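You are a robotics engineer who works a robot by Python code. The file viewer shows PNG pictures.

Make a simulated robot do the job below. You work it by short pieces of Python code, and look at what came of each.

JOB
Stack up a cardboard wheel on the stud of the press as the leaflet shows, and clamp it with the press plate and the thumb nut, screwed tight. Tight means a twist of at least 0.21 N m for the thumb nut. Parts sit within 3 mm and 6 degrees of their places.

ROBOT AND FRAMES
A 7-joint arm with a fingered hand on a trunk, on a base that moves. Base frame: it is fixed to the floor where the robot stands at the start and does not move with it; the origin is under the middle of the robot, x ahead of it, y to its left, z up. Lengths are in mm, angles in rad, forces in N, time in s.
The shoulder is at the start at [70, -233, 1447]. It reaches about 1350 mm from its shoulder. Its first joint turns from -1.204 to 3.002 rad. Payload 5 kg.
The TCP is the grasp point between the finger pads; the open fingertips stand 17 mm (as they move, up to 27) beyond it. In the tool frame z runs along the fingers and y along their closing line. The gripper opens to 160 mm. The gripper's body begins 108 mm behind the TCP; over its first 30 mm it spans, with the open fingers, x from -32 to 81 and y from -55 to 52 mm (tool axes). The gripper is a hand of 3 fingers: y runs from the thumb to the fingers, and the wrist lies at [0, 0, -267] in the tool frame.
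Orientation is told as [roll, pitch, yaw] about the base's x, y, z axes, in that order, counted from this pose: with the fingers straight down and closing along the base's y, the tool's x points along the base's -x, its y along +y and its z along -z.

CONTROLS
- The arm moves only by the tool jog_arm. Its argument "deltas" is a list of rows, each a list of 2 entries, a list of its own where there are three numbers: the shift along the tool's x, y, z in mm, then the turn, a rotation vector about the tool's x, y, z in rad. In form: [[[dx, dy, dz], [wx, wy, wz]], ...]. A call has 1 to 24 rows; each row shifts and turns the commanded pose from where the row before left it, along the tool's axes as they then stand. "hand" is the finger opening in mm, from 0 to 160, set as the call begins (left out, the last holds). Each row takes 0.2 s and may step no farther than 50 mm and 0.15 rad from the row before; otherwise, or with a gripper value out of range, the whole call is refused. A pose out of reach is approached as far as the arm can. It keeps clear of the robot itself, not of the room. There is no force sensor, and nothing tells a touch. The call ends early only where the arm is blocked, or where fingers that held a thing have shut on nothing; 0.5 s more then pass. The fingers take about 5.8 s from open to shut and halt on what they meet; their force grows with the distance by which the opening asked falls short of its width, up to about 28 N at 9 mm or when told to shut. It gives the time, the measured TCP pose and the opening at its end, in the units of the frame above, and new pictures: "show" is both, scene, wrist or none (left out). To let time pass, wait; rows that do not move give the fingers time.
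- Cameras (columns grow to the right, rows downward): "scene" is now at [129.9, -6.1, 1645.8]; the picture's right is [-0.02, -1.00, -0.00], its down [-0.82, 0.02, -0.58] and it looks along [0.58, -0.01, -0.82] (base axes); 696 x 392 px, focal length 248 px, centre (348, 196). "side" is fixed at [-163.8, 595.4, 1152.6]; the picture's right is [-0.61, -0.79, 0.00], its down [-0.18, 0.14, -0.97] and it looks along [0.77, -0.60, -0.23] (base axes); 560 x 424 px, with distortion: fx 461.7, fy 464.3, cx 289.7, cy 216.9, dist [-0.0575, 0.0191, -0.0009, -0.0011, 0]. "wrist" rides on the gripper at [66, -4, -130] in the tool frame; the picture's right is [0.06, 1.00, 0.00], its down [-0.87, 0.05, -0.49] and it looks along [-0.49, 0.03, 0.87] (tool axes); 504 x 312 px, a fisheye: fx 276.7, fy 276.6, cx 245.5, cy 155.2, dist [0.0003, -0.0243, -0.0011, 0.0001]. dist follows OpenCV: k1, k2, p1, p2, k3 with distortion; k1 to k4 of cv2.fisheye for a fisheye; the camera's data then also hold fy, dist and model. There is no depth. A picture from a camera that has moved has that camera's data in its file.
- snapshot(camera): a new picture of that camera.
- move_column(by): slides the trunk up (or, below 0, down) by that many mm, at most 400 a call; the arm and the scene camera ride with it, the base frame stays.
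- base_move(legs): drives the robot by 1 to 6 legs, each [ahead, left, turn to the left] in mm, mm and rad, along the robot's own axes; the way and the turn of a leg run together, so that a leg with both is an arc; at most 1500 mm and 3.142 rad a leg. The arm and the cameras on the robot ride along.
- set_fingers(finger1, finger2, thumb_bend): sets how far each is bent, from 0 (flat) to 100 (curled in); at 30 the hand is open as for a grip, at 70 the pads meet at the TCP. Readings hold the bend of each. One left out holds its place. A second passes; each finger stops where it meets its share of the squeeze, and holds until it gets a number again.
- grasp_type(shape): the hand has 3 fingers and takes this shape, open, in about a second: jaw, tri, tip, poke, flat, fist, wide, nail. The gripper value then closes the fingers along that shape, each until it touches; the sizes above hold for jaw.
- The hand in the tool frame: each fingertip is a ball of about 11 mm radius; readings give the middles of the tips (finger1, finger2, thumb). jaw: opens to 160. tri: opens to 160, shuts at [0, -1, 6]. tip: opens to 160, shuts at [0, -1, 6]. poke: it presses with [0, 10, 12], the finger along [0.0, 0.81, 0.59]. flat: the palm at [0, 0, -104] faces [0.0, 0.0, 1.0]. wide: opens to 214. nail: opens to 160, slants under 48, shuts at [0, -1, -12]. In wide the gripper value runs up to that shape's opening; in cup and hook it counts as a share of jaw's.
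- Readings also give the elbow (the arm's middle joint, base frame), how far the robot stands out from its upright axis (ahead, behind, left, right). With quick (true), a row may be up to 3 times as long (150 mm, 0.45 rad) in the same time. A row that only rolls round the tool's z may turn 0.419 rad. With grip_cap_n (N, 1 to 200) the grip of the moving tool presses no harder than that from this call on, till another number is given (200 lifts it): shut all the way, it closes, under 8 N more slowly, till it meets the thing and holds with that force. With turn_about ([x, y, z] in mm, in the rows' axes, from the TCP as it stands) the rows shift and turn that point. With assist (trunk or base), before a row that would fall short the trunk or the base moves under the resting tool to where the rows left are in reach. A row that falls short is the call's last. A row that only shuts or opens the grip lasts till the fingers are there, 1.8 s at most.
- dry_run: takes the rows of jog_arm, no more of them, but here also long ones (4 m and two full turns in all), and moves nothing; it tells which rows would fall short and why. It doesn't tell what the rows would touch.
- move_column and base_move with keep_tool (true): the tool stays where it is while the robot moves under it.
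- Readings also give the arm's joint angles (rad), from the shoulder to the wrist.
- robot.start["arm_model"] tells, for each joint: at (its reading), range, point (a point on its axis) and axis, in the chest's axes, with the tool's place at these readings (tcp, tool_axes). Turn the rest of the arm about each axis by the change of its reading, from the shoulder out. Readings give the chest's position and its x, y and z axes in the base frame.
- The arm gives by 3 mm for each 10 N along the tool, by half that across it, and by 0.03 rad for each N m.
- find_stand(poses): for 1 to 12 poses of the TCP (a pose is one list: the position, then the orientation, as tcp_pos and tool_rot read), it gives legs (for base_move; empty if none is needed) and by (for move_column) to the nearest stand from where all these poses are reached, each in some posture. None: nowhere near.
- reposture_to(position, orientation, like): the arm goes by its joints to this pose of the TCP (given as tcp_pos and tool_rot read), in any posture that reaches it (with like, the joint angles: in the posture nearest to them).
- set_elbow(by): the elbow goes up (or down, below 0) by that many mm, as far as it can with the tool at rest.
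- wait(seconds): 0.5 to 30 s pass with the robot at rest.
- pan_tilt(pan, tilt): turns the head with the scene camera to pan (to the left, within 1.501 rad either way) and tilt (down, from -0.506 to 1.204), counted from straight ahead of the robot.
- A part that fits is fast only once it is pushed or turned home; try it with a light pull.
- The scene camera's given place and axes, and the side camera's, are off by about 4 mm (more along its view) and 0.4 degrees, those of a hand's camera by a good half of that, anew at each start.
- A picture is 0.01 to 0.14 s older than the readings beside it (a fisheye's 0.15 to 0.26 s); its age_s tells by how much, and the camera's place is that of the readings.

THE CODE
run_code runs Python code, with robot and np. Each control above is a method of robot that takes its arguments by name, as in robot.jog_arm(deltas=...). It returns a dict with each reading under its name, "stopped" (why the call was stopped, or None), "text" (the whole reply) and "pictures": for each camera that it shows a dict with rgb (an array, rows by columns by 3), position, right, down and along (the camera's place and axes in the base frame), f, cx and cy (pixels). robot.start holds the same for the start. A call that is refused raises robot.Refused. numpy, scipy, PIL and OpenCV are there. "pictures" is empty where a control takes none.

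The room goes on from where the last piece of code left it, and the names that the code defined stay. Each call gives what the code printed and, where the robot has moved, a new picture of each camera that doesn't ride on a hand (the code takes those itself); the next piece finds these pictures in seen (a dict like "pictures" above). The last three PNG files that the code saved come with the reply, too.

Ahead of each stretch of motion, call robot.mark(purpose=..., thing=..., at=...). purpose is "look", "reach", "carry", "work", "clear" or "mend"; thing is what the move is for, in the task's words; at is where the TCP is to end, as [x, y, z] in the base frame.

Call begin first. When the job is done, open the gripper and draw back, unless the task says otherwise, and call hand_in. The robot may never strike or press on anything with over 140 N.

Request:
begin()

```text
The code runs in /workdir/runs/start0.
time: 0.0
tcp_pos: [382.3, -446.4, 1009.4]
tool_rot: [0.002, 0.001, 0.001]
opening: 160.0
shape: jaw
bend: [30.0, 30.0, 30.0]
fingertips: [[15.4, 89.6, 7.0], [-15.5, 90.2, 7.0], [-0.1, -91.7, 4.8]]
joint angles: [1.852, -0.195, 2.105, 2.515, 1.059, -0.202, 0.951]
elbow: [610.9, -156.0, 1585.7]
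trunk travel left (down, up): [-837.0, 103.0]
robot x, y, heading: [-1.5, -0.3, -0.006]
stands out: [708.0, 280.0, 280.0, 553.0]
chest position: [6.5, -3.7, 1445.9]
chest axes: [[1.0, 0.0, -0.0041], [0.0, 1.0, 0.0028], [0.0041, -0.0028, 1.0]]
head pan, tilt: [-0.019, 0.953]
at 0 s; pictures: scene, side
```

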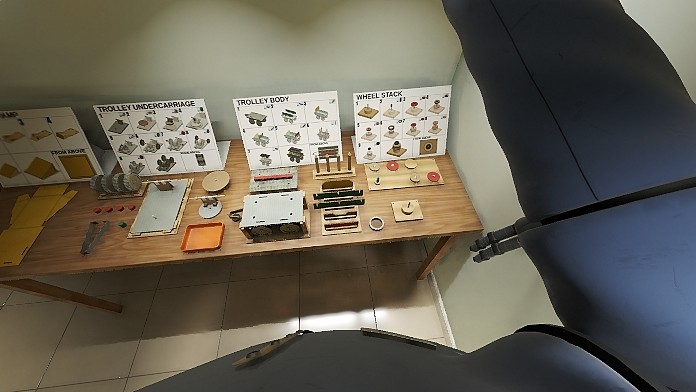

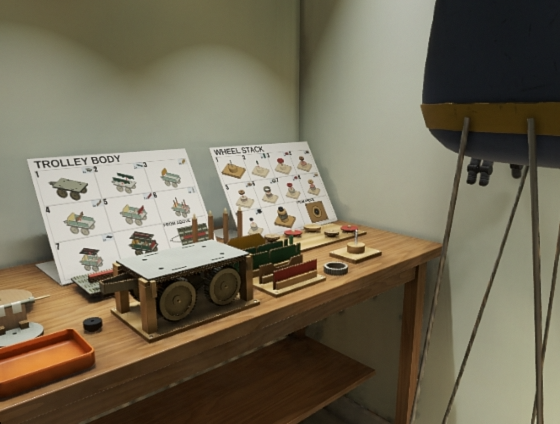

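```python
from PIL import Image
import cv2, json
print({k:v for k,v in robot.start.items() if k not in('pictures','text')})
def save(a,n,s=1,box=None):
    im=Image.fromarray(np.asarray(a).astype(np.uint8))
    if box: im=im.crop(box)
    im=im.resize((int(im.width*s),int(im.height*s)),Image.BICUBIC); im.save(n)
P=robot.start['pictures']
for k,v in P.items(): print(k,{a:b for a,b in v.items() if a!='rgb'})
save(P['scene']['rgb'],'a.png',7,(335,75,485,245))
save(P['side']['rgb'],'b.png',6,(200,130,400,290))
w=robot.snapshot(camera='wrist')
print(w['text'])
save(w['pictures']['wrist']['rgb'],'c.png',2)
print({a:b for a,b in w['pictures']['wrist'].items() if a!='rgb'})
```

```text
{'stopped': None, 'time': 0.0, 'tcp_pos': [382.3, -446.4, 1009.4], 'tool_rot': [0.002, 0.001, 0.001], 'opening': 160.0, 'shape': 'jaw', 'bend': [30.0, 30.0, 30.0], 'fingertips': [[15.4, 89.6, 7.0], [-15.5, 90.2, 7.0], [-0.1, -91.7, 4.8]], 'joint angles': [1.852, -0.195, 2.105, 2.515, 1.059, -0.202, 0.951], 'elbow': [610.9, -156.0, 1585.7], 'trunk travel left (down, up)': [-837.0, 103.0], 'robot x, y, heading': [-1.5, -0.3, -0.006], 'stands out': [708.0, 280.0, 280.0, 553.0], 'chest position': [6.5, -3.7, 1445.9], 'chest axes': [[1.0, 0.0, -0.0041], [0.0, 1.0, 0.0028], [0.0041, -0.0028, 1.0]], 'head pan, tilt': [-0.019, 0.953], 'arm_model': {'at': [1.85232, -0.196, 2.10452, 2.51415, 1.05924, -0.20263, 0.95103], 'range': [[-1.15192, 2.96706], [-0.40143, 2.56563], [-2.56563, 2.56563], [0.03491, 2.51327], [-1.46608, 1.46608], [-2.00713, 2.00713], [-3.00197, 3.00197]], 'point': [[64.1, -141.1, 1.2], [64.1, -229.1, 1.5], [222.7, -196.2, 47.9], [604.1, -151.2, 139.8], [386.8, -450.4, -71.3], [372.0, -439.8, -163.8], [372.4, -440.1, -218.8]], 'axis': [[0.0, -1.0, 0.0028], [0.2818, -0.0027, -0.9595], [0.9411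, 0.1955, 0.2758], [0.1476, 0.4965, -0.8554], [0.7987, -0.5699, -0.193], [0.5809, 0.814, 0.0004], [0.007, -0.0046, -1.0]], 'slides': [False, False, False, False, False, False, False], 'tcp': [373.9, -441.0, -430.5], 'tool_axes': [[-1.0, -0.0001, -0.007], [0.0, 1.0, -0.0046], [0.007, -0.0046, -1.0]]}}
scene {'position': array([ 129.9,   -6.1, 1645.8]), 'right': array([-0.0186, -0.9998, -0.0028]), 'down': array([-0.8172,  0.0168, -0.5761]), 'along': array([ 0.576 , -0.0085, -0.8174]), 'f': 248.3, 'cx': 348.0, 'cy': 196.0, 'age_s': 0.038}
wrist {'position': array([ 317.2, -449.8, 1140.4]), 'right': array([-0.0633,  0.998 ,  0.0026]), 'down': array([0.8693, 0.0539, 0.4915]), 'along': array([ 0.4903,  0.0334, -0.8709]), 'f': 276.7, 'cx': 245.5, 'cy': 155.2, 'fy': 276.6, 'dist': array([ 0.0003, -0.0243, -0.0011,  0.0001]), 'model': 'fisheye', 'age_s': 0.211}
side {'position': array([-163.8,  595.4, 1152.6]), 'right': array([-0.6126, -0.7904,  0.    ]), 'down': array([-0.1809,  0.1402, -0.9734]), 'along': array([ 0.7694, -0.5963, -0.2289]), 'f': 461.7, 'cx': 289.7, 'cy': 216.9, 'fy': 464.3, 'dist': array([-0.0575,  0.0191, -0.0009, -0.0011,  0.    ]), 'model': 'radial', 'age_s': 0.027}
taken
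{'position': array([ 317.2, -449.8, 1140.4]), 'right': array([-0.0633,  0.998 ,  0.0026]), 'down': array([0.8693, 0.0539, 0.4915]), 'along': array([ 0.4903,  0.0334, -0.8709]), 'f': 276.7, 'cx': 245.5, 'cy': 155.2, 'fy': 276.6, 'dist': array([ 0.0003, -0.0243, -0.0011,  0.0001]), 'model': 'fisheye', 'age_s': 0.211}
at 0 s; pictures: a.png, b.png, c.png
```

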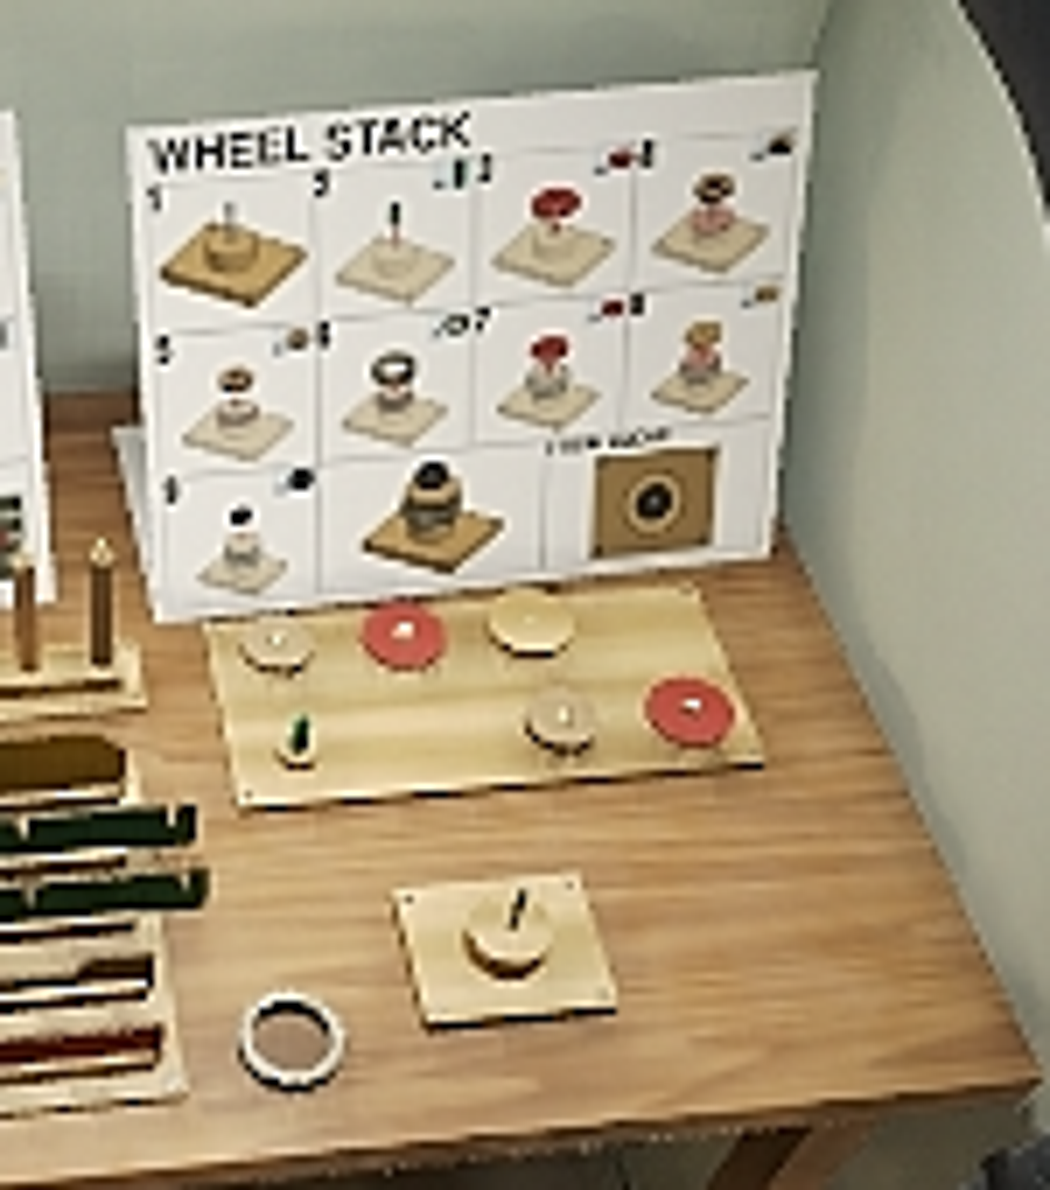

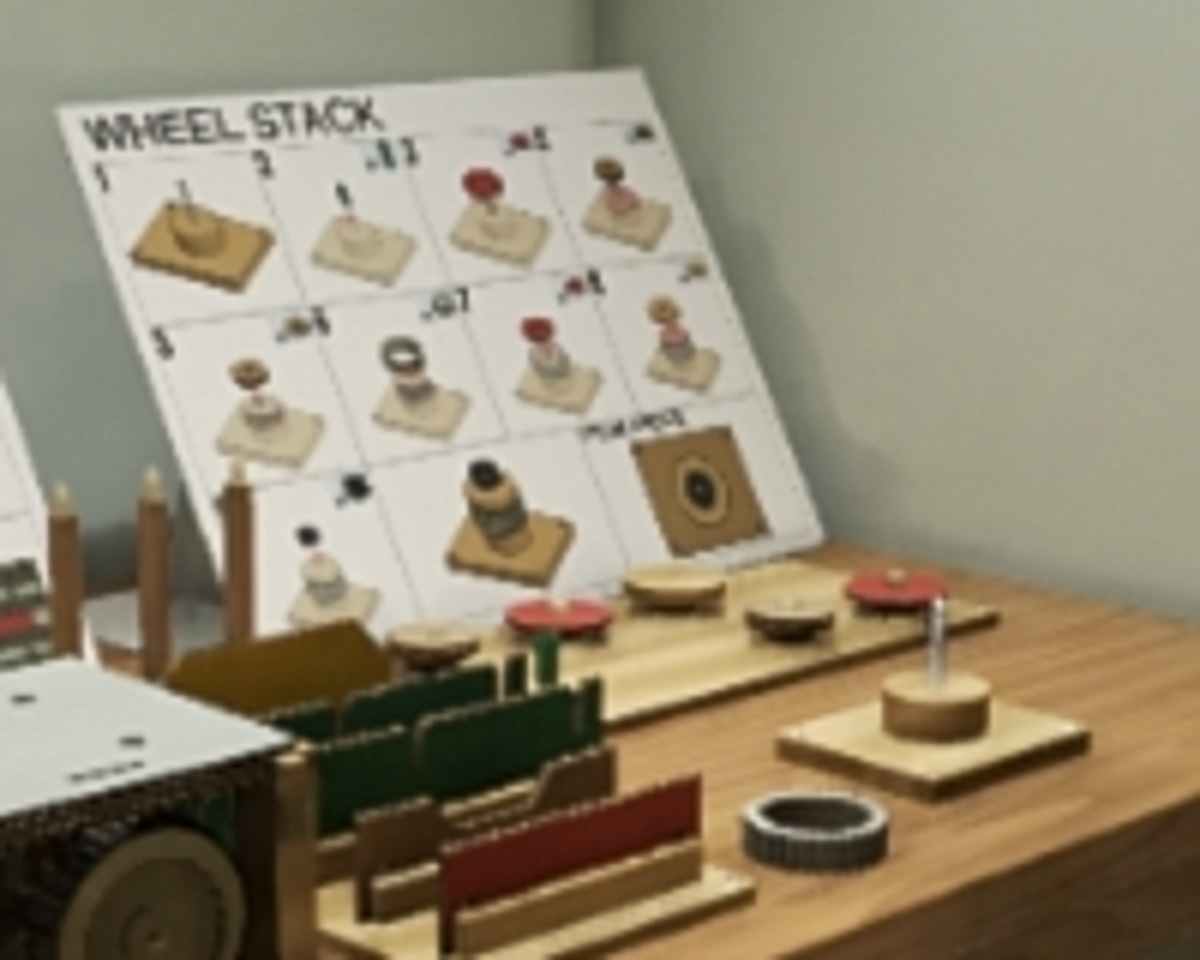

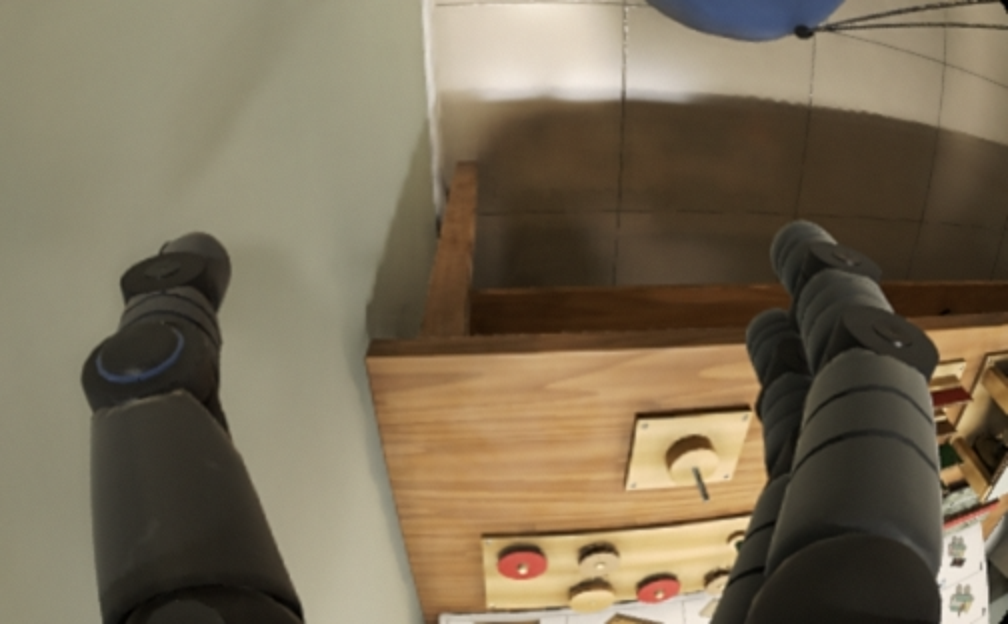

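```python
from scipy.spatial.transform import Rotation as Rot
from scipy.optimize import least_squares
def camR(c):
    M=np.array([c['right'],c['down'],c['along']],float).T
    U,_,Vt=np.linalg.svd(M); return U@Vt
def ray(c,uv):
    fx=c['f'];fy=c.get('fy',fx)
    K=np.array([[fx,0,c['cx']],[0,fy,c['cy']],[0,0,1.]])
    p=np.array(uv,float).reshape(-1,1,2)
    m=c.get('model')
    if m=='fisheye': q=cv2.fisheye.undistortPoints(p,K,np.array(c['dist'],float))
    elif m=='radial': q=cv2.undistortPoints(p,K,np.array(c['dist'],float))
    else: q=cv2.undistortPoints(p,K,np.zeros(5))
    q=q.reshape(-1,2); d=np.c_[q,np.ones(len(q))]@camR(c).T
    d/=np.linalg.norm(d,axis=1)[:,None]
    return d[0] if np.ndim(uv)==1 else d
def proj(c,X):
    X0=np.array(X,float); X=X0.reshape(-1,3)
    q=(X-c['position'])@camR(c)
    fx=c['f'];fy=c.get('fy',fx); m=c.get('model')
    a=q[:,0]/q[:,2];b=q[:,1]/q[:,2]
    if m=='fisheye':
        r=np.hypot(q[:,0],q[:,1])+1e-12;th=np.arctan2(r,q[:,2]);k=c['dist']
        td=th*(1+k[0]*th**2+k[1]*th**4+k[2]*th**6+k[3]*th**8);a=q[:,0]/r*td;b=q[:,1]/r*td
    elif m=='radial':
        k=c['dist'];r2=a*a+b*b;s=1+k[0]*r2+k[1]*r2**2+k[4]*r2**3
        a,b=a*s+2*k[2]*a*b+k[3]*(r2+2*a*a),b*s+k[2]*(r2+2*b*b)+2*k[3]*a*b
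    o=np.c_[fx*a+c['cx'],fy*b+c['cy']]
    return o[0] if X0.ndim==1 else o
def tri(obs):
    A=np.zeros((3,3));b=np.zeros(3)
    for c,uv in obs:
        d=ray(c,uv);M=np.eye(3)-np.outer(d,d);A+=M;b+=M@c['position']
    X=np.linalg.solve(A,b)
    return X,[np.round(proj(c,X)-uv,1) for c,uv in obs]
def onz(c,uv,z):
    d=ray(c,uv)
    if d.ndim==1: return c['position']+d*(z-c['position'][2])/d[2]
    return c['position']+d*((z-c['position'][2])/d[:,2])[:,None]
np.set_printoptions(precision=2,suppress=True)
S0=P['scene'];D0=P['side'];W0=w['pictures']['wrist']
fs=lambda x,y:(335+x/7-.5,75+y/7-.5)
fd=lambda x,y:(200+x/6-.5,130+y/6-.5)
fw=lambda x,y:(x/2-.5,y/2-.5)
print('stud top',tri([(S0,fs(522,890)),(D0,fd(939,597)),(W0,fw(706,498))]))
print('stud base',tri([(S0,fs(511,930)),(D0,fd(937,685)),(W0,fw(694,467))]))
print('ring',tri([(S0,fs(292,1036)),(D0,fd(815,810))]))
print('red R',tri([(S0,fs(690,710)),(D0,fd(897,585)),(W0,fw(521,565))]))
print('red L',tri([(S0,fs(403,635)),(D0,fd(559,612)),(W0,fw(658,589))]))
print('plate',tri([(S0,fs(532,622)),(D0,fd(674,577)),(W0,fw(591,597))]))
print('core R',tri([(S0,fs(561,717)),(D0,fd(789,610)),(W0,fw(599,562))]))
print('core L',tri([(S0,fs(277,642)),(D0,fd(432,636))]))
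print('bush top',tri([(S0,fs(303,716)),(D0,fd(546,634))]))
print('table corner',tri([(S0,fs(1040,1080)),(D0,(443,245)),(W0,fw(367,356))]))
print('nut',tri([(S0,(236,215)),(D0,(92,322))]))
save(S0['rgb'],'a.png',8,(170,160,290,260))
save(D0['rgb'],'b.png',7,(0,270,150,400))
```

```text
stud top (array([ 651.51, -249.2 ,  850.16]), [array([0.3, 1.7]), array([-1.7, -1.1]), array([-1.1,  1. ])])
stud base (array([ 651.11, -249.83,  811.23]), [array([0.1, 1.4]), array([-1.6, -1.3]), array([-1.3,  0.4])])
ring (array([ 596.98, -125.59,  793.56]), [array([0.8, 1. ]), array([-2. , -0.8])])
red R (array([ 816.86, -389.72,  800.39]), [array([-0.1,  1.7]), array([-1.6, -1.2]), array([-1.6,  0.8])])
red L (array([ 880.28, -218.07,  800.72]), [array([0.1, 2.1]), array([-1.8, -1.2]), array([-1.3,  1.7])])
plate (array([ 887.93, -300.65,  803.36]), [array([-0.3,  2. ]), array([-1.4, -0.9]), array([-1.7,  2. ])])
core R (array([ 809.37, -306.93,  802.81]), [array([-0. ,  1.9]), array([-1.8, -1.4]), array([-1.6,  1.1])])
core L (array([ 880.95, -140.42,  801.3 ]), [array([1. , 1.2]), array([-2.2, -1.1])])
bush top (array([ 804.72, -149.35,  817.6 ]), [array([1.2, 1.3]), array([-2.5, -1.2])])
table corner (array([ 574.61, -539.08,  770.55]), [array([-1. ,  0.8]), array([-0.5, -0.7]), array([-2.2,  0.3])])
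nut (array([638.6 , 423.55, 794.91]), [array([1.9, 1.6]), array([-4.7, -2.9])])
at 0 s; pictures: a.png, b.png
```

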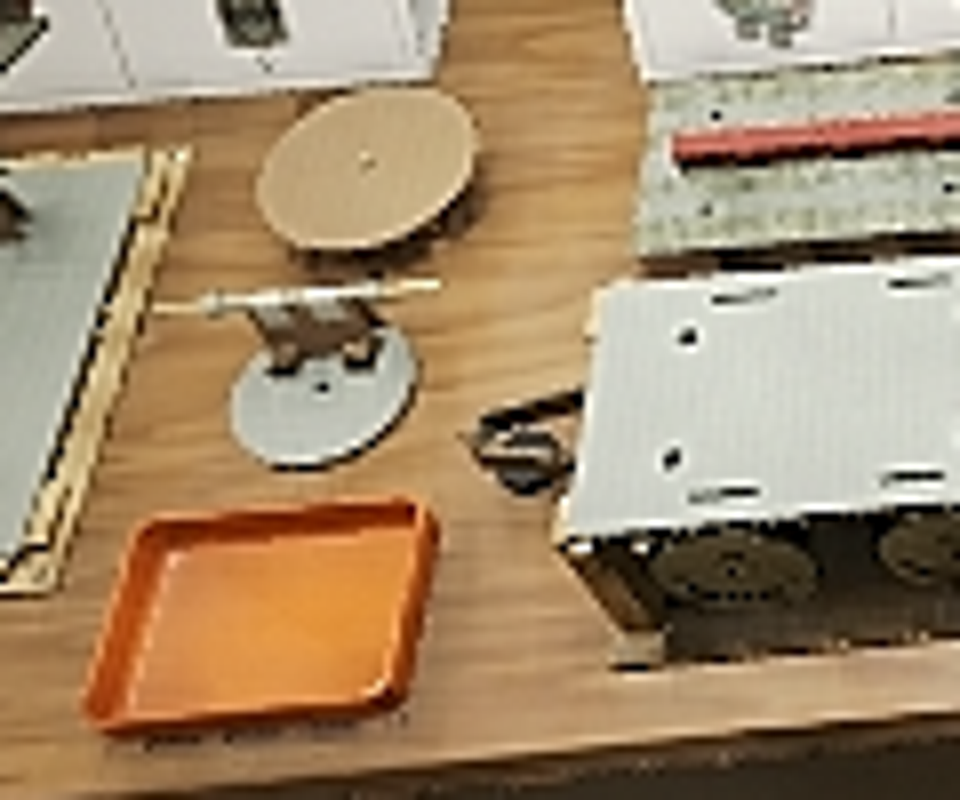

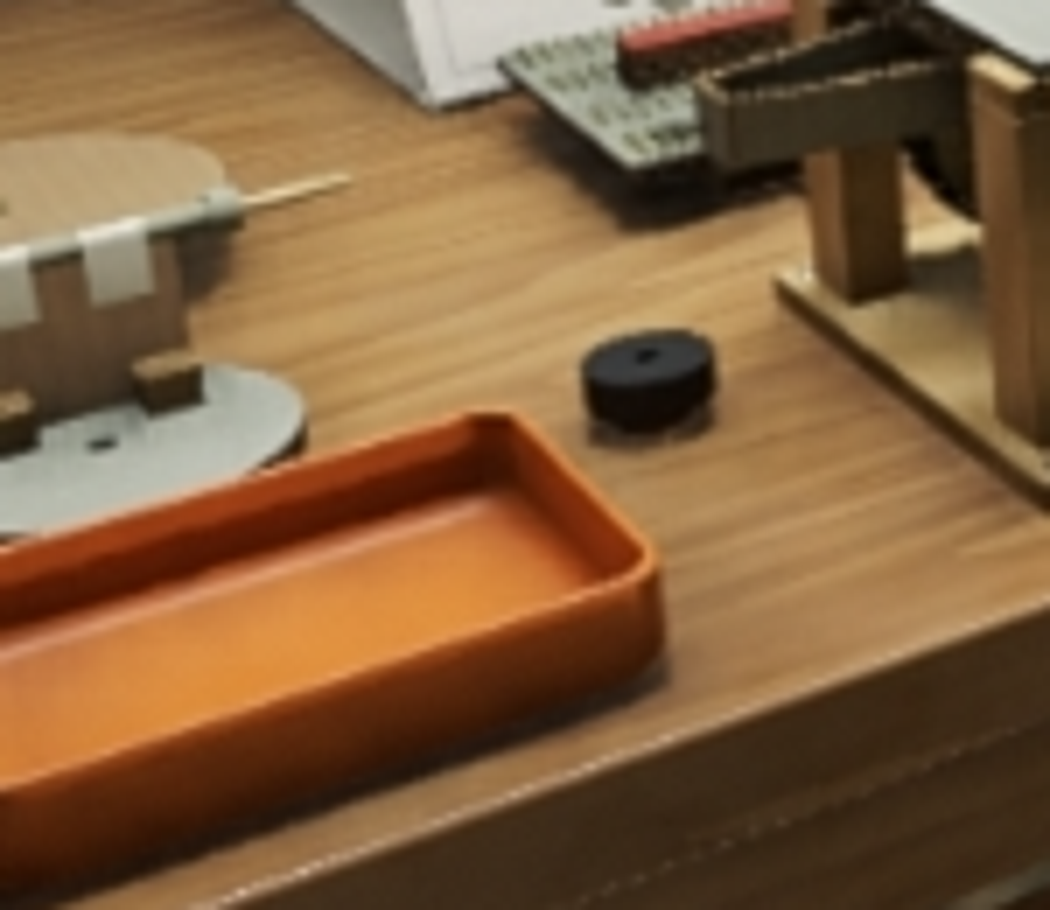

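```python
print('leaf TL',tri([(S0,fs(128,128)),(D0,fd(56,106))]))
print('leaf TR',tri([(S0,fs(817,72)),(D0,fd(642,69))]))
print('leaf BR',tri([(S0,fs(772,555)),(D0,fd(824,541))]))
print('leaf BL',onz(S0,fs(157,620),772))
for n,p in dict(trayBL=(204,627),trayBR=(694,585),trayFR=(763,762),trayFL=(241,804),pBL=(394,890),pBR=(580,876),pFR=(617,1010),pFL=(424,1022)).items(): print(n,onz(S0,fs(*p),780))
print('trayFR',tri([(S0,fs(763,762)),(D0,fd(998,612)),(W0,fw(483,538))]))
print('pFR',tri([(S0,fs(617,1010)),(D0,fd(1090,730)),(W0,fw(636,417))]))
print('table edge',onz(S0,(20,277),770),onz(S0,(483,229),770))
print('wall foot',onz(S0,(455,345),0),onz(S0,(432,275),0), onz(W0,fw(432,20),0),onz(W0,fw(440,200),0))
R0=np.diag([-1.,1,-1])
def rpy2R(r): return Rot.from_euler('xyz',r).as_matrix()@R0
def R2rpy(R): return Rot.from_matrix(R@R0).as_euler('xyz')
poses=[[651,-250,830,0,0,0],[888,-300,800,0,0,0],[817,-390,800,0,0,0],[597,-125,790,0,0,0],[640,425,790,0,0,1.57],[651,-250,850,0,0,1.5],[651,-250,850,0,0,-1.5]]
print(robot.find_stand(poses=poses)['text'])
```

```text
leaf TL (array([1066.6 ,  -47.91, 1046.4 ]), [array([1.5, 1.7]), array([-2.5, -1.9])])
leaf TR (array([1128.05, -474.07, 1040.83]), [array([1.1, 1.3]), array([-1.8, -1. ])])
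leaf BR (array([ 978.89, -492.64,  775.71]), [array([0.7, 0.8]), array([-1.4, -0.6])])
leaf BL [936.07 -61.1  772.  ]
trayBL [921.7  -91.82 780.  ]
trayBR [ 953.13 -427.99  780.  ]
trayFR [ 799.7  -438.24  780.  ]
trayFL [ 773.49 -106.67  780.  ]
pBL [ 707.39 -194.03  780.  ]
pBR [ 715.23 -307.23  780.  ]
pFR [ 622.33 -311.72  780.  ]
pFL [ 616.73 -200.44  780.  ]
trayFR (array([ 785.98, -432.14,  786.45]), [array([-0.2,  1.6]), array([-1.8, -1.5]), array([-1.8,  0.2])])
pFR (array([ 612.51, -308.47,  787.81]), [array([0.1, 1.2]), array([-1.4, -0.9]), array([-1. ,  0.4])])
table edge [ 421.95 1146.09  770.  ] [ 577.16 -543.86  770.  ]
wall foot [ 239.6  -612.85    0.  ] [ 638.81 -567.      0.  ] [ 306.29 -566.36    0.  ] [ 690.82 -535.47    0.  ]
legs: [[75.0, 75.0, 0.0]]
by: 0.0
at 0 s; pictures: scene, side
```

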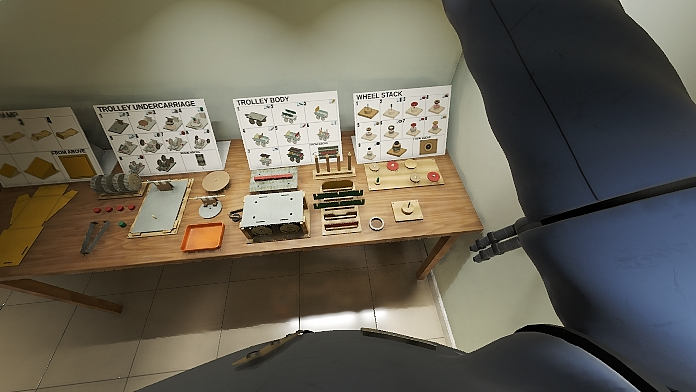

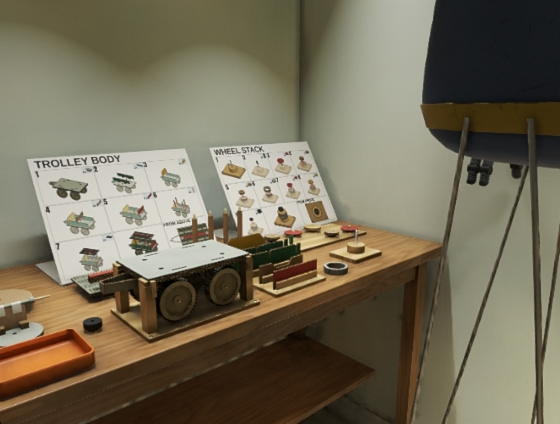

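```python
st={'p':np.array(robot.start['tcp_pos'],float),'R':rpy2R(robot.start['tool_rot']),'last':robot.start}
def rows_from(poses,p=None,R=None):
    p=st['p'].copy() if p is None else p;R=st['R'].copy() if R is None else R;rows=[]
    for q,Q in poses:
        q=np.array(q,float)
        rows.append([list(map(float,R.T@(q-p))),list(map(float,Rot.from_matrix(R.T@Q).as_rotvec()))]);p,R=q,Q
    return rows
def dry(poses):
    return robot.dry_run(deltas=rows_from(poses))['text']
Y=lambda y:rpy2R([0,0,y])
print(dry([([651,-250,900],Y(0)),([805,-149,800],Y(0)),([651,-250,830],Y(0)),([888,-300,800],Y(0)),([880,-140,800],Y(0)),([817,-390,800],Y(0)),([597,-125,790],Y(0))]))
for y in (0,0.8,1.57,-1.57):
    print(y,dry([([651,-250,950],Y(0)),([640,425,950],Y(y)),([640,425,790],Y(y))]))
print(dry([([651,-250,850],Y(0))]+[([651,-250,850],Y(y)) for y in (.5,1,1.5,2,2.5,3,3.5,4)]))
print(dry([([651,-250,850],Y(0))]+[([651,-250,850],Y(-y)) for y in (.5,1,1.5,2,2.5,3)]))
```

```text
would fall short: row 1, 2, 3, 4, 5, 7 (row 1: the arm would meet the robot's body; short by 125.0 mm and 0.0 rad; another posture of the arm reaches the last pose; with assist the robot looks for a place from which the rows are in reach)
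fingertips at the last pose, as now bent (base frame): [[581.0, -35.0, 784.0], [611.0, -35.0, 784.0], [596.0, -217.0, 786.0]]
0 would fall short: row 1, 2, 3 (row 1: the arm would meet the robot's body; short by 128.0 mm and 0.0 rad; the last pose is in reach with the trunk moved by -150.0 mm; with assist the robot looks for a place from which the rows are in reach)
fingertips at the last pose, as now bent (base frame): [[625.0, 515.0, 783.0], [655.0, 515.0, 783.0], [640.0, 333.0, 785.0]]
0.8 would fall short: row 1, 2, 3 (row 1: the arm would meet the robot's body; short by 128.0 mm and 0.0 rad; the last pose is in reach with the trunk moved by -150.0 mm; with assist the robot looks for a place from which the rows are in reach)
fingertips at the last pose, as now bent (base frame): [[565.0, 477.0, 783.0], [586.0, 498.0, 783.0], [706.0, 361.0, 785.0]]
1.57 would fall short: row 1, 2, 3 (row 1: the arm would meet the robot's body; short by 128.0 mm and 0.0 rad; the last pose is in reach with the trunk moved by -150.0 mm; with assist the robot looks for a place from which the rows are in reach)
fingertips at the last pose, as now bent (base frame): [[550.0, 410.0, 783.0], [550.0, 440.0, 783.0], [732.0, 425.0, 785.0]]
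-1.57 would fall short: row 1, 2, 3 (row 1: the arm would meet the robot's body; short by 128.0 mm and 0.0 rad; the last pose is in reach with the trunk moved by -150.0 mm; with assist the robot looks for a place from which the rows are in reach)
fingertips at the last pose, as now bent (base frame): [[730.0, 440.0, 783.0], [730.0, 410.0, 783.0], [548.0, 425.0, 785.0]]
would fall short: row 1, 2, 3, 4, 5, 6, 7, 8, 9 (row 1: the arm would meet the robot's body; short by 123.0 mm and 0.0 rad; another posture of the arm reaches the last pose; with assist the robot looks for a place from which the rows are in reach)
fingertips at the last pose, as now bent (base frame): [[728.0, -297.0, 845.0], [708.0, -320.0, 845.0], [581.0, -190.0, 846.0]]
would fall short: row 1, 2, 3, 4, 5, 6, 7 (row 1: the arm would meet the robot's body; short by 123.0 mm and 0.0 rad; another posture of the arm reaches the last pose; with assist the robot looks for a place from which the rows are in reach)
fingertips at the last pose, as now bent (base frame): [[678.0, -337.0, 845.0], [648.0, -341.0, 845.0], [637.0, -159.0, 846.0]]
at 0 s; pictures: scene, side
```

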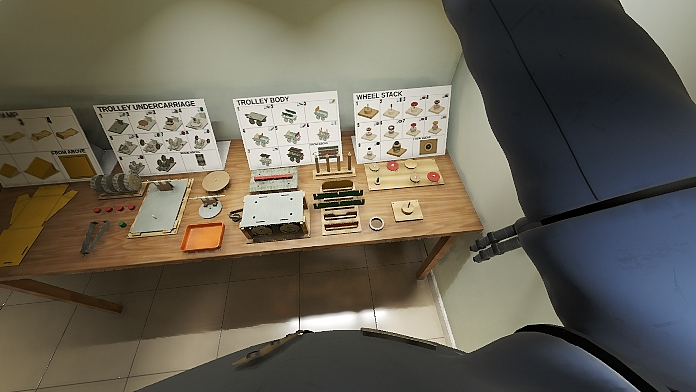

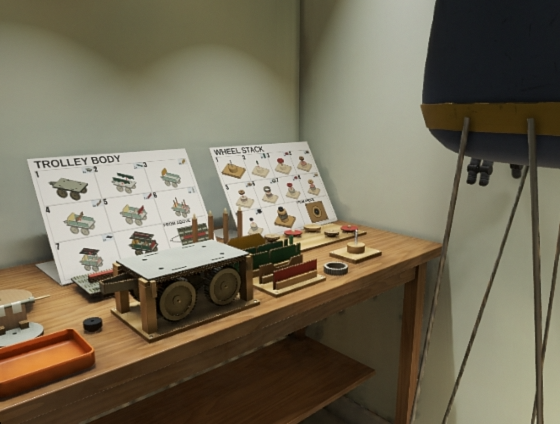

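```python
AM=robot.start['arm_model'];q0=np.array(AM['at']);PT=np.array(AM['point']);AX=np.array(AM['axis']);AX/=np.linalg.norm(AX,axis=1)[:,None];RG=np.array(AM['range'])
TA=np.array(AM['tool_axes']).T
def fk(q,chest=(6.5,-3.7,1445.9)):
    R=np.eye(3);t=np.zeros(3);pts=[]
    for i in range(7):
        pts.append(R@PT[i]+t)
        Ri=Rot.from_rotvec(AX[i]*(q[i]-q0[i])).as_matrix()
        t=t+R@(PT[i]-Ri@PT[i]);R=R@Ri
    C=np.array(robot.start['chest axes']).T
    return C@(R@np.array(AM['tcp'])+t)+chest,C@R@TA,np.array(pts)@C.T+chest
print(fk(q0))
def ik(p,R,qi,chest=(6.5,-3.7,1445.9),fix=None):
    def f(q):
        a,B,_=fk(q,chest);r=np.r_[(a-p)/100,Rot.from_matrix(B@R.T).as_rotvec()*3,(q-qi)*1e-3]
        if fix: r=np.r_[r,q[fix[0]]-fix[1]]
        return r
    s=least_squares(f,np.clip(qi,RG[:,0]+1e-3,RG[:,1]-1e-3),bounds=(RG[:,0],RG[:,1]));return s.x,np.linalg.norm(s.fun[:6])
for ch in [(6.5,-3.7,1445.9),(6.5,250,1445.9),(6.5,250,1300)]:
  print('chest',ch)
  for p in ([651,-250,830],[888,-300,800],[640,425,790]):
    for j2 in (-.3,-.1,.1,.3,.5,.7,.9):
        q,e=ik(np.array(p),Y(0),q0,ch,(1,j2))
        if e<.01 and abs(q[1]-j2)<.01: print(p,q,'elbow',fk(q,ch)[2][3].round())
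```

```text
(array([ 378.63, -443.49, 1012.63]), array([[-1., -0.,  0.],
       [-0.,  1., -0.],
       [-0., -0., -1.]]), array([[  70.6 , -144.8 , 1446.44],
       [  70.61, -232.8 , 1446.5 ],
       [ 229.4 , -200.03, 1492.34],
       [ 611.17, -155.29, 1582.8 ],
       [ 393.01, -453.9 , 1371.75],
       [ 377.83, -443.04, 1279.34],
       [ 378.  , -443.19, 1224.34]]))
chest (6.5, -3.7, 1445.9)
[888, -300, 800] [ 1.57 -0.3   2.32  1.23  0.85  0.23  2.13] elbow [ 615.  -93. 1421.]
chest (6.5, 250, 1445.9)
[651, -250, 830] [ 1.36 -0.3   1.84  1.72  1.27 -0.25  1.73] elbow [ 603.  152. 1321.]
[651, -250, 830] [ 1.7  -0.1   2.36  1.77  0.78 -0.01  1.53] elbow [ 631.   51. 1492.]
[888, -300, 800] [1.56 0.1  2.42 1.02 0.8  0.39 1.85] elbow [ 627.  -60. 1413.]
chest (6.5, 250, 1300)
[651, -250, 830] [ 1.64 -0.3   1.9   1.88  1.25 -0.03  1.58] elbow [ 617.  153. 1324.]
[651, -250, 830] [ 1.96 -0.1   2.36  1.92  0.75  0.14  1.42] elbow [ 599.   51. 1491.]
[888, -300, 800] [1.83 0.1  2.5  1.24 0.7  0.52 1.69] elbow [ 617.  -58. 1412.]
at 0 s; pictures: none, as the robot has not moved
```

```python
import time
rng=np.random.default_rng(0)
t0=time.time()
for ch in [(6.5,-3.7,1445.9),(6.5,300,1445.9)]:
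  print('chest',ch)
  for p in ([651,-250,830],[817,-390,800],[640,425,790]):
    sols=[]
    for j3 in (-2.5,-2.2,-1.9,-1.6,-1.2,-.8,-.4,0,.4,.8,1.2,1.6,1.9,2.2,2.5):
        qi=np.array([1.3,.5 if j3<0 else 0,j3,1.6,np.sin(j3),0,0])
        q,e=ik(np.array(p),Y(0),qi,ch,(2,j3))
        if e<.01 and abs(q[2]-j3)<.01: print(p,q,'elbow',fk(q,ch)[2][3].round())
print(time.time()-t0)
```

```text
chest (6.5, -3.7, 1445.9)
[651, -250, 830] [ 1.76  0.57 -2.5   1.91 -0.74 -0.09  1.22] elbow [ 553. -517. 1507.]
[651, -250, 830] [ 1.59  0.71 -2.2   1.89 -0.97 -0.17  1.13] elbow [ 517. -575. 1431.]
[651, -250, 830] [ 1.39  0.78 -1.9   1.87 -1.17 -0.25  1.06] elbow [ 485. -604. 1359.]
[651, -250, 830] [ 1.19  0.81 -1.6   1.85 -1.34 -0.34  1.01] elbow [ 454. -614. 1290.]
[817, -390, 800] [ 1.68  0.59 -2.5   1.43 -0.71  0.2   0.88] elbow [ 549. -529. 1466.]
[817, -390, 800] [ 1.54  0.69 -2.2   1.4  -0.93  0.08  0.74] elbow [ 521. -569. 1411.]
[817, -390, 800] [ 1.39  0.75 -1.9   1.36 -1.1  -0.04  0.63] elbow [ 496. -590. 1355.]
[817, -390, 800] [ 1.22  0.77 -1.6   1.33 -1.25 -0.18  0.54] elbow [ 473. -598. 1300.]
[817, -390, 800] [ 1.01  0.75 -1.2   1.29 -1.42 -0.38  0.44] elbow [ 447. -589. 1226.]
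[817, -390, 800] [ 1.23 -0.38  1.6   1.31  1.33 -0.27  2.24] elbow [ 573.  -57. 1264.]
[817, -390, 800] [ 1.39 -0.36  1.9   1.35  1.15 -0.09  2.13] elbow [ 598.  -70. 1336.]
[817, -390, 800] [ 1.54 -0.28  2.2   1.39  0.94  0.08  2.  ] elbow [ 617. -105. 1408.]
[817, -390, 800] [ 1.68 -0.16  2.5   1.43  0.67  0.21  1.82] elbow [ 629. -165. 1475.]
chest (6.5, 300, 1445.9)
[651, -250, 830] [ 1.78  1.03 -2.5   1.71 -0.82  0.01  0.63] elbow [ 377. -400. 1481.]
[651, -250, 830] [ 1.6   1.12 -2.2   1.7  -0.97 -0.06  0.56] elbow [ 345. -420. 1432.]
[651, -250, 830] [ 1.4   1.16 -1.9   1.68 -1.09 -0.12  0.5 ] elbow [ 321. -430. 1390.]
[651, -250, 830] [ 1.18  1.18 -1.6   1.67 -1.19 -0.18  0.46] elbow [ 302. -433. 1350.]
[651, -250, 830] [ 0.89  1.16 -1.2   1.65 -1.33 -0.27  0.41] elbow [ 280. -429. 1296.]
[651, -250, 830] [ 1.19 -0.24  1.6   1.63  1.47 -0.38  1.77] elbow [ 585.  167. 1239.]
[651, -250, 830] [ 1.4  -0.2   1.9   1.67  1.22 -0.2   1.68] elbow [ 618.  148. 1338.]
[651, -250, 830] [ 1.6  -0.1   2.2   1.7   0.95 -0.05  1.56] elbow [ 633.   94. 1441.]
[651, -250, 830] [1.78 0.08 2.5  1.73 0.61 0.08 1.39] elbow [ 622.    2. 1534.]
[817, -390, 800] [ 1.59  0.81 -2.5   1.04 -0.73  0.42  0.42] elbow [ 475. -320. 1424.]
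[817, -390, 800] [ 1.48  0.87 -2.2   0.99 -0.93  0.3   0.25] elbow [ 454. -337. 1388.]
[817, -390, 800] [ 1.35  0.9  -1.9   0.95 -1.08  0.17  0.11] elbow [ 436. -346. 1352.]
[817, -390, 800] [ 1.22  0.91 -1.6   0.9  -1.2   0.02  0.  ] elbow [ 422. -349. 1316.]
[817, -390, 800] [ 1.05  0.89 -1.2   0.85 -1.32 -0.21 -0.13] elbow [ 409. -343. 1269.]
[817, -390, 800] [ 0.91  0.83 -0.8   0.8  -1.43 -0.47 -0.24] elbow [ 401. -326. 1223.]
[817, -390, 800] [ 1.22  0.14  1.6   0.84  1.35 -0.27  2.19] elbow [ 588.  -45. 1257.]
[817, -390, 800] [1.35 0.16 1.9  0.9  1.21 0.   2.04] elbow [ 603.  -55. 1312.]
[817, -390, 800] [1.47 0.21 2.2  0.97 1.   0.24 1.85] elbow [ 608.  -79. 1371.]
[817, -390, 800] [1.59 0.3  2.5  1.05 0.71 0.43 1.6 ] elbow [ 600. -119. 1428.]
[640, 425, 790] [ 1.71 -0.14 -2.5   1.66 -0.62  0.06  1.77] elbow [ 622.  172. 1494.]
[640, 425, 790] [ 1.53  0.03 -2.2   1.63 -0.94 -0.07  1.58] elbow [ 632.   82. 1402.]
[640, 425, 790] [ 1.33  0.14 -1.9   1.59 -1.21 -0.24  1.45] elbow [ 613.   28. 1302.]
[640, 425, 790] [ 1.13  0.18 -1.6   1.55 -1.45 -0.43  1.35] elbow [ 575.    8. 1205.]
1.4946568012237549
at 0 s; pictures: none, as the robot has not moved
```

```python
robot.mark(purpose='look',thing='floor to the left of the robot',at=[382,-446,1009])
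r=robot.pan_tilt(pan=1.1,tilt=0.9)
S1=r['pictures']['scene']
print(r['text'])
save(S1['rgb'],'a.png',2)
```

```text
time: 1.8
tcp_pos: [382.5, -446.4, 1009.0]
tool_rot: [0.002, 0.001, 0.001]
opening: 160.0
shape: jaw
bend: [30.0, 30.0, 30.0]
fingertips: [[15.4, 89.6, 7.0], [-15.5, 90.2, 7.0], [-0.1, -91.7, 4.8]]
joint angles: [1.852, -0.195, 2.105, 2.513, 1.059, -0.201, 0.953]
elbow: [610.9, -156.0, 1585.7]
trunk travel left (down, up): [-837.0, 103.0]
robot x, y, heading: [-1.5, -0.3, -0.006]
stands out: [708.0, 280.0, 280.0, 553.0]
chest position: [6.5, -3.7, 1445.9]
chest axes: [[1.0, 0.0, -0.0041], [0.0, 1.0, 0.0028], [0.0041, -0.0028, 1.0]]
head pan, tilt: [1.101, 0.902]
at 2 s; pictures: scene, side, a.png
```

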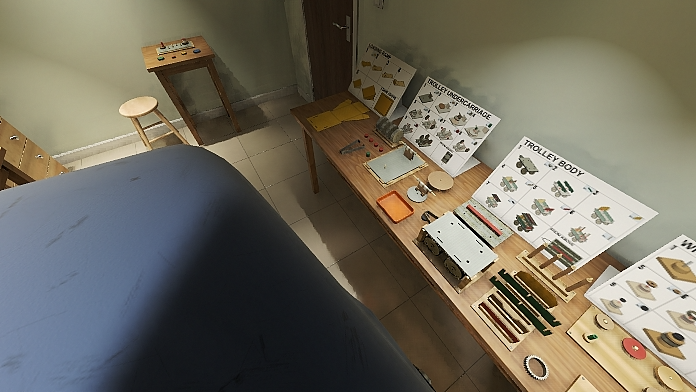

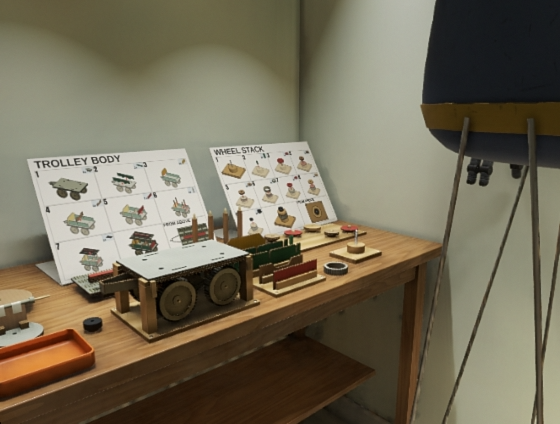

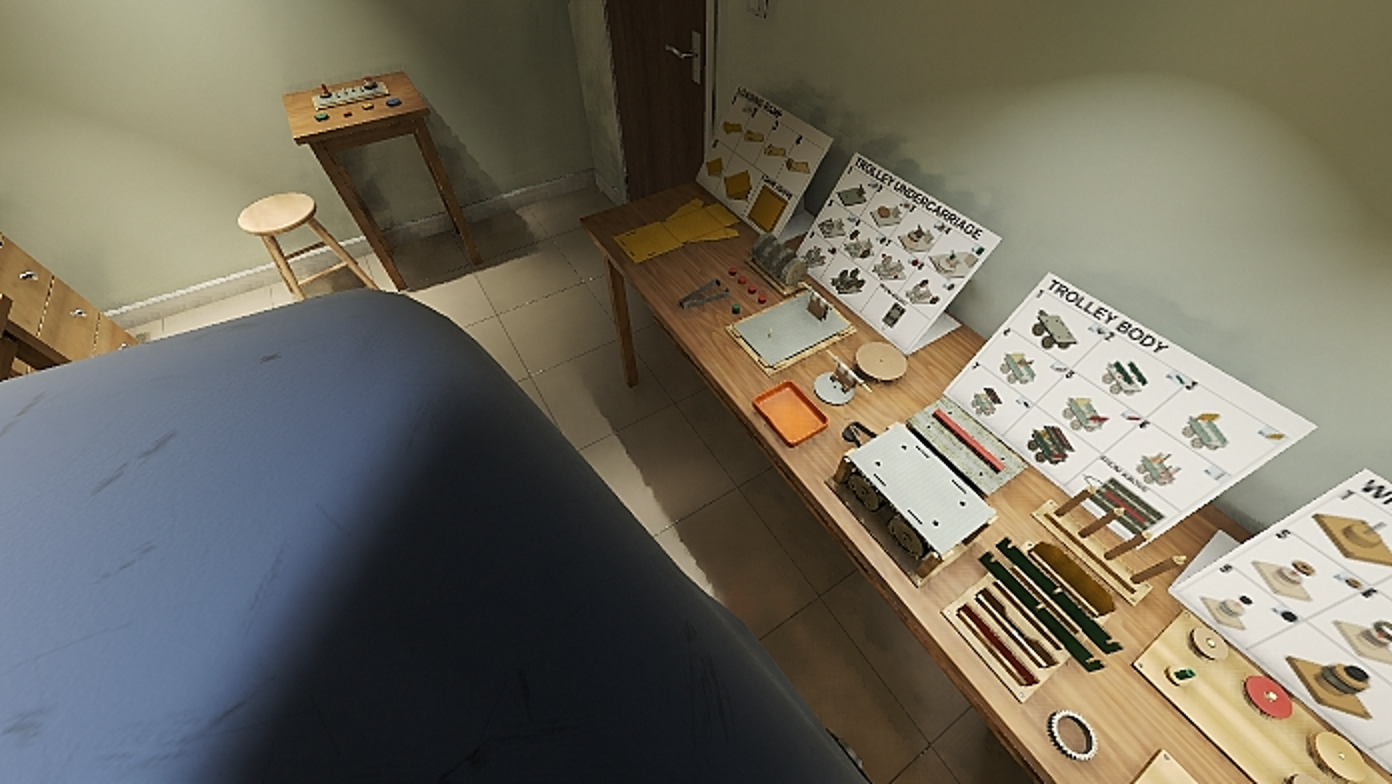

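```python
def check(base,pts,dz=0,j3=2.2):
    Rz=Rot.from_euler('z',base[2]).as_matrix()
    for p,y in pts:
        pl=Rz.T@(np.array(p,float)-[base[0],base[1],dz])
        q,e=ik(pl,Rz.T@Y(y),np.array([1.6,0,j3,1.7,.9,0,1.5]),fix=(2,j3))
        print('  ',p,y,q,round(e,3))
pts=[([651,-250,830],0),([651,-250,920],0),([597,-125,790],0),([597,-125,880],0),([805,-149,810],0),([880,-140,800],0),([888,-300,800],0),([817,-390,800],0)]
for b in [(0,260,.1),(0,330,.1),(0,280,.25),(0,200,.35)]:
    print(b);check(b,pts)
```

```text
(0, 260, 0.1)
   [651, -250, 830] 0 [ 1.6  -0.06  2.2   1.79  0.95 -0.1   1.55] 0.0
   [651, -250, 920] 0 [ 1.77 -0.05  2.2   1.89  0.93  0.01  1.47] 0.0
   [597, -125, 790] 0 [ 1.5  -0.31  2.2   1.94  0.97 -0.29  1.67] 0.0
   [597, -125, 880] 0 [ 1.66 -0.31  2.2   2.06  0.99 -0.19  1.57] 0.0
   [805, -149, 810] 0 [ 1.56 -0.17  2.2   1.49  0.94  0.04  1.91] 0.0
   [880, -140, 800] 0 [ 1.53 -0.12  2.2   1.26  0.95  0.14  2.04] 0.0
   [888, -300, 800] 0 [1.49 0.14 2.2  1.04 0.99 0.22 1.97] 0.0
   [817, -390, 800] 0 [1.5  0.23 2.2  1.13 0.98 0.18 1.8 ] 0.0
(0, 330, 0.1)
   [651, -250, 830] 0 [ 1.6   0.07  2.2   1.71  0.94 -0.05  1.49] 0.0
   [651, -250, 920] 0 [1.78 0.08 2.2  1.81 0.9  0.06 1.4 ] 0.0
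   [597, -125, 790] 0 [ 1.51 -0.17  2.2   1.89  0.97 -0.25  1.58] 0.0
   [597, -125, 880] 0 [ 1.68 -0.16  2.2   2.01  0.97 -0.15  1.47] 0.0
   [805, -149, 810] 0 [ 1.56 -0.06  2.2   1.43  0.94  0.07  1.85] 0.0
   [880, -140, 800] 0 [ 1.52 -0.01  2.2   1.19  0.96  0.17  1.99] 0.0
   [888, -300, 800] 0 [1.46 0.26 2.2  0.9  1.02 0.27 1.97] 0.0
   [817, -390, 800] 0 [1.46 0.36 2.2  0.97 1.01 0.23 1.82] 0.0
(0, 280, 0.25)
   [651, -250, 830] 0 [ 1.6   0.16  2.2   1.81  0.94 -0.11  1.46] 0.0
   [651, -250, 920] 0 [1.82 0.19 2.2  1.92 0.86 0.01 1.35] 0.0
   [597, -125, 790] 0 [ 1.48 -0.1   2.2   1.98  1.   -0.32  1.58] 0.0
   [597, -125, 880] 0 [ 1.67 -0.07  2.2   2.1   0.97 -0.21  1.46] 0.0
   [805, -149, 810] 0 [1.56 0.02 2.2  1.54 0.94 0.01 1.83] 0.0
   [880, -140, 800] 0 [1.53 0.05 2.2  1.33 0.95 0.1  1.96] 0.0
   [888, -300, 800] 0 [1.49 0.31 2.2  1.1  0.99 0.19 1.9 ] 0.0
   [817, -390, 800] 0 [1.49 0.42 2.2  1.16 0.99 0.16 1.74] 0.0
(0, 200, 0.35)
   [651, -250, 830] 0 [ 1.59  0.13  2.2   1.92  0.96 -0.19  1.5 ] 0.0
   [651, -250, 920] 0 [ 1.82  0.17  2.2   2.03  0.87 -0.06  1.38] 0.0
   [597, -125, 790] 0 [ 1.46 -0.15  2.2   2.05  1.03 -0.39  1.66] 0.0
   [597, -125, 880] 0 [ 1.65 -0.11  2.2   2.18  1.   -0.27  1.53] 0.0
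   [805, -149, 810] 0 [ 1.57 -0.01  2.2   1.64  0.94 -0.05  1.87] 0.0
   [880, -140, 800] 0 [1.54 0.03 2.2  1.44 0.94 0.05 2.  ] 0.0
   [888, -300, 800] 0 [1.52 0.29 2.2  1.27 0.97 0.12 1.88] 0.0
   [817, -390, 800] 0 [1.52 0.4  2.2  1.34 0.97 0.08 1.71] 0.0
at 2 s; pictures: none, as the robot has not moved
```

```python
robot.mark(purpose='reach',thing='wheel parts on the tray (step to the working stand)',at=[480,-38,1009])
r=robot.base_move(legs=[[37,298,0.256]])
print(r['text'])
S2=r['pictures']['scene']
r=robot.pan_tilt(pan=-0.45,tilt=0.85)
S3=r['pictures']['scene']
st['p']=np.array(r['tcp_pos'],float);st['R']=rpy2R(r['tool_rot']);st['last']=r
print(dry([([640,-200,930],Y(0)),([805,-149,880],Y(0)),([805,-149,800],Y(0)),([651,-250,830],Y(0)),([888,-300,800],Y(0)),([880,-140,800],Y(0)),([817,-390,800],Y(0)),([597,-125,790],Y(0))]))
save(S2['rgb'],'a.png',2)
```

```text
time: 4.3
tcp_pos: [480.8, -32.4, 1010.6]
tool_rot: [-0.001, 0.002, 0.254]
opening: 160.1
shape: jaw
bend: [30.0, 30.0, 30.0]
fingertips: [[15.0, 90.2, 6.6], [-15.1, 91.1, 6.2], [-0.1, -91.7, 4.8]]
joint angles: [1.854, -0.197, 2.105, 2.513, 1.059, -0.201, 0.953]
elbow: [628.0, 304.4, 1582.0]
trunk travel left (down, up): [-837.0, 103.0]
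robot x, y, heading: [-1.7, 301.6, 0.255]
stands out: [708.0, 280.0, 280.0, 552.0]
chest position: [5.3, 301.2, 1446.0]
chest axes: [[0.968, 0.251, -0.0042], [-0.251, 0.968, 0.0021], [0.0046, -0.001, 1.0]]
head pan, tilt: [1.101, 0.902]
every row is in reach
fingertips at the last pose, as now bent (base frame): [[580.0, -34.0, 786.0], [610.0, -34.0, 786.0], [595.0, -216.0, 787.0]]
at 6 s; pictures: scene, side, a.png
```

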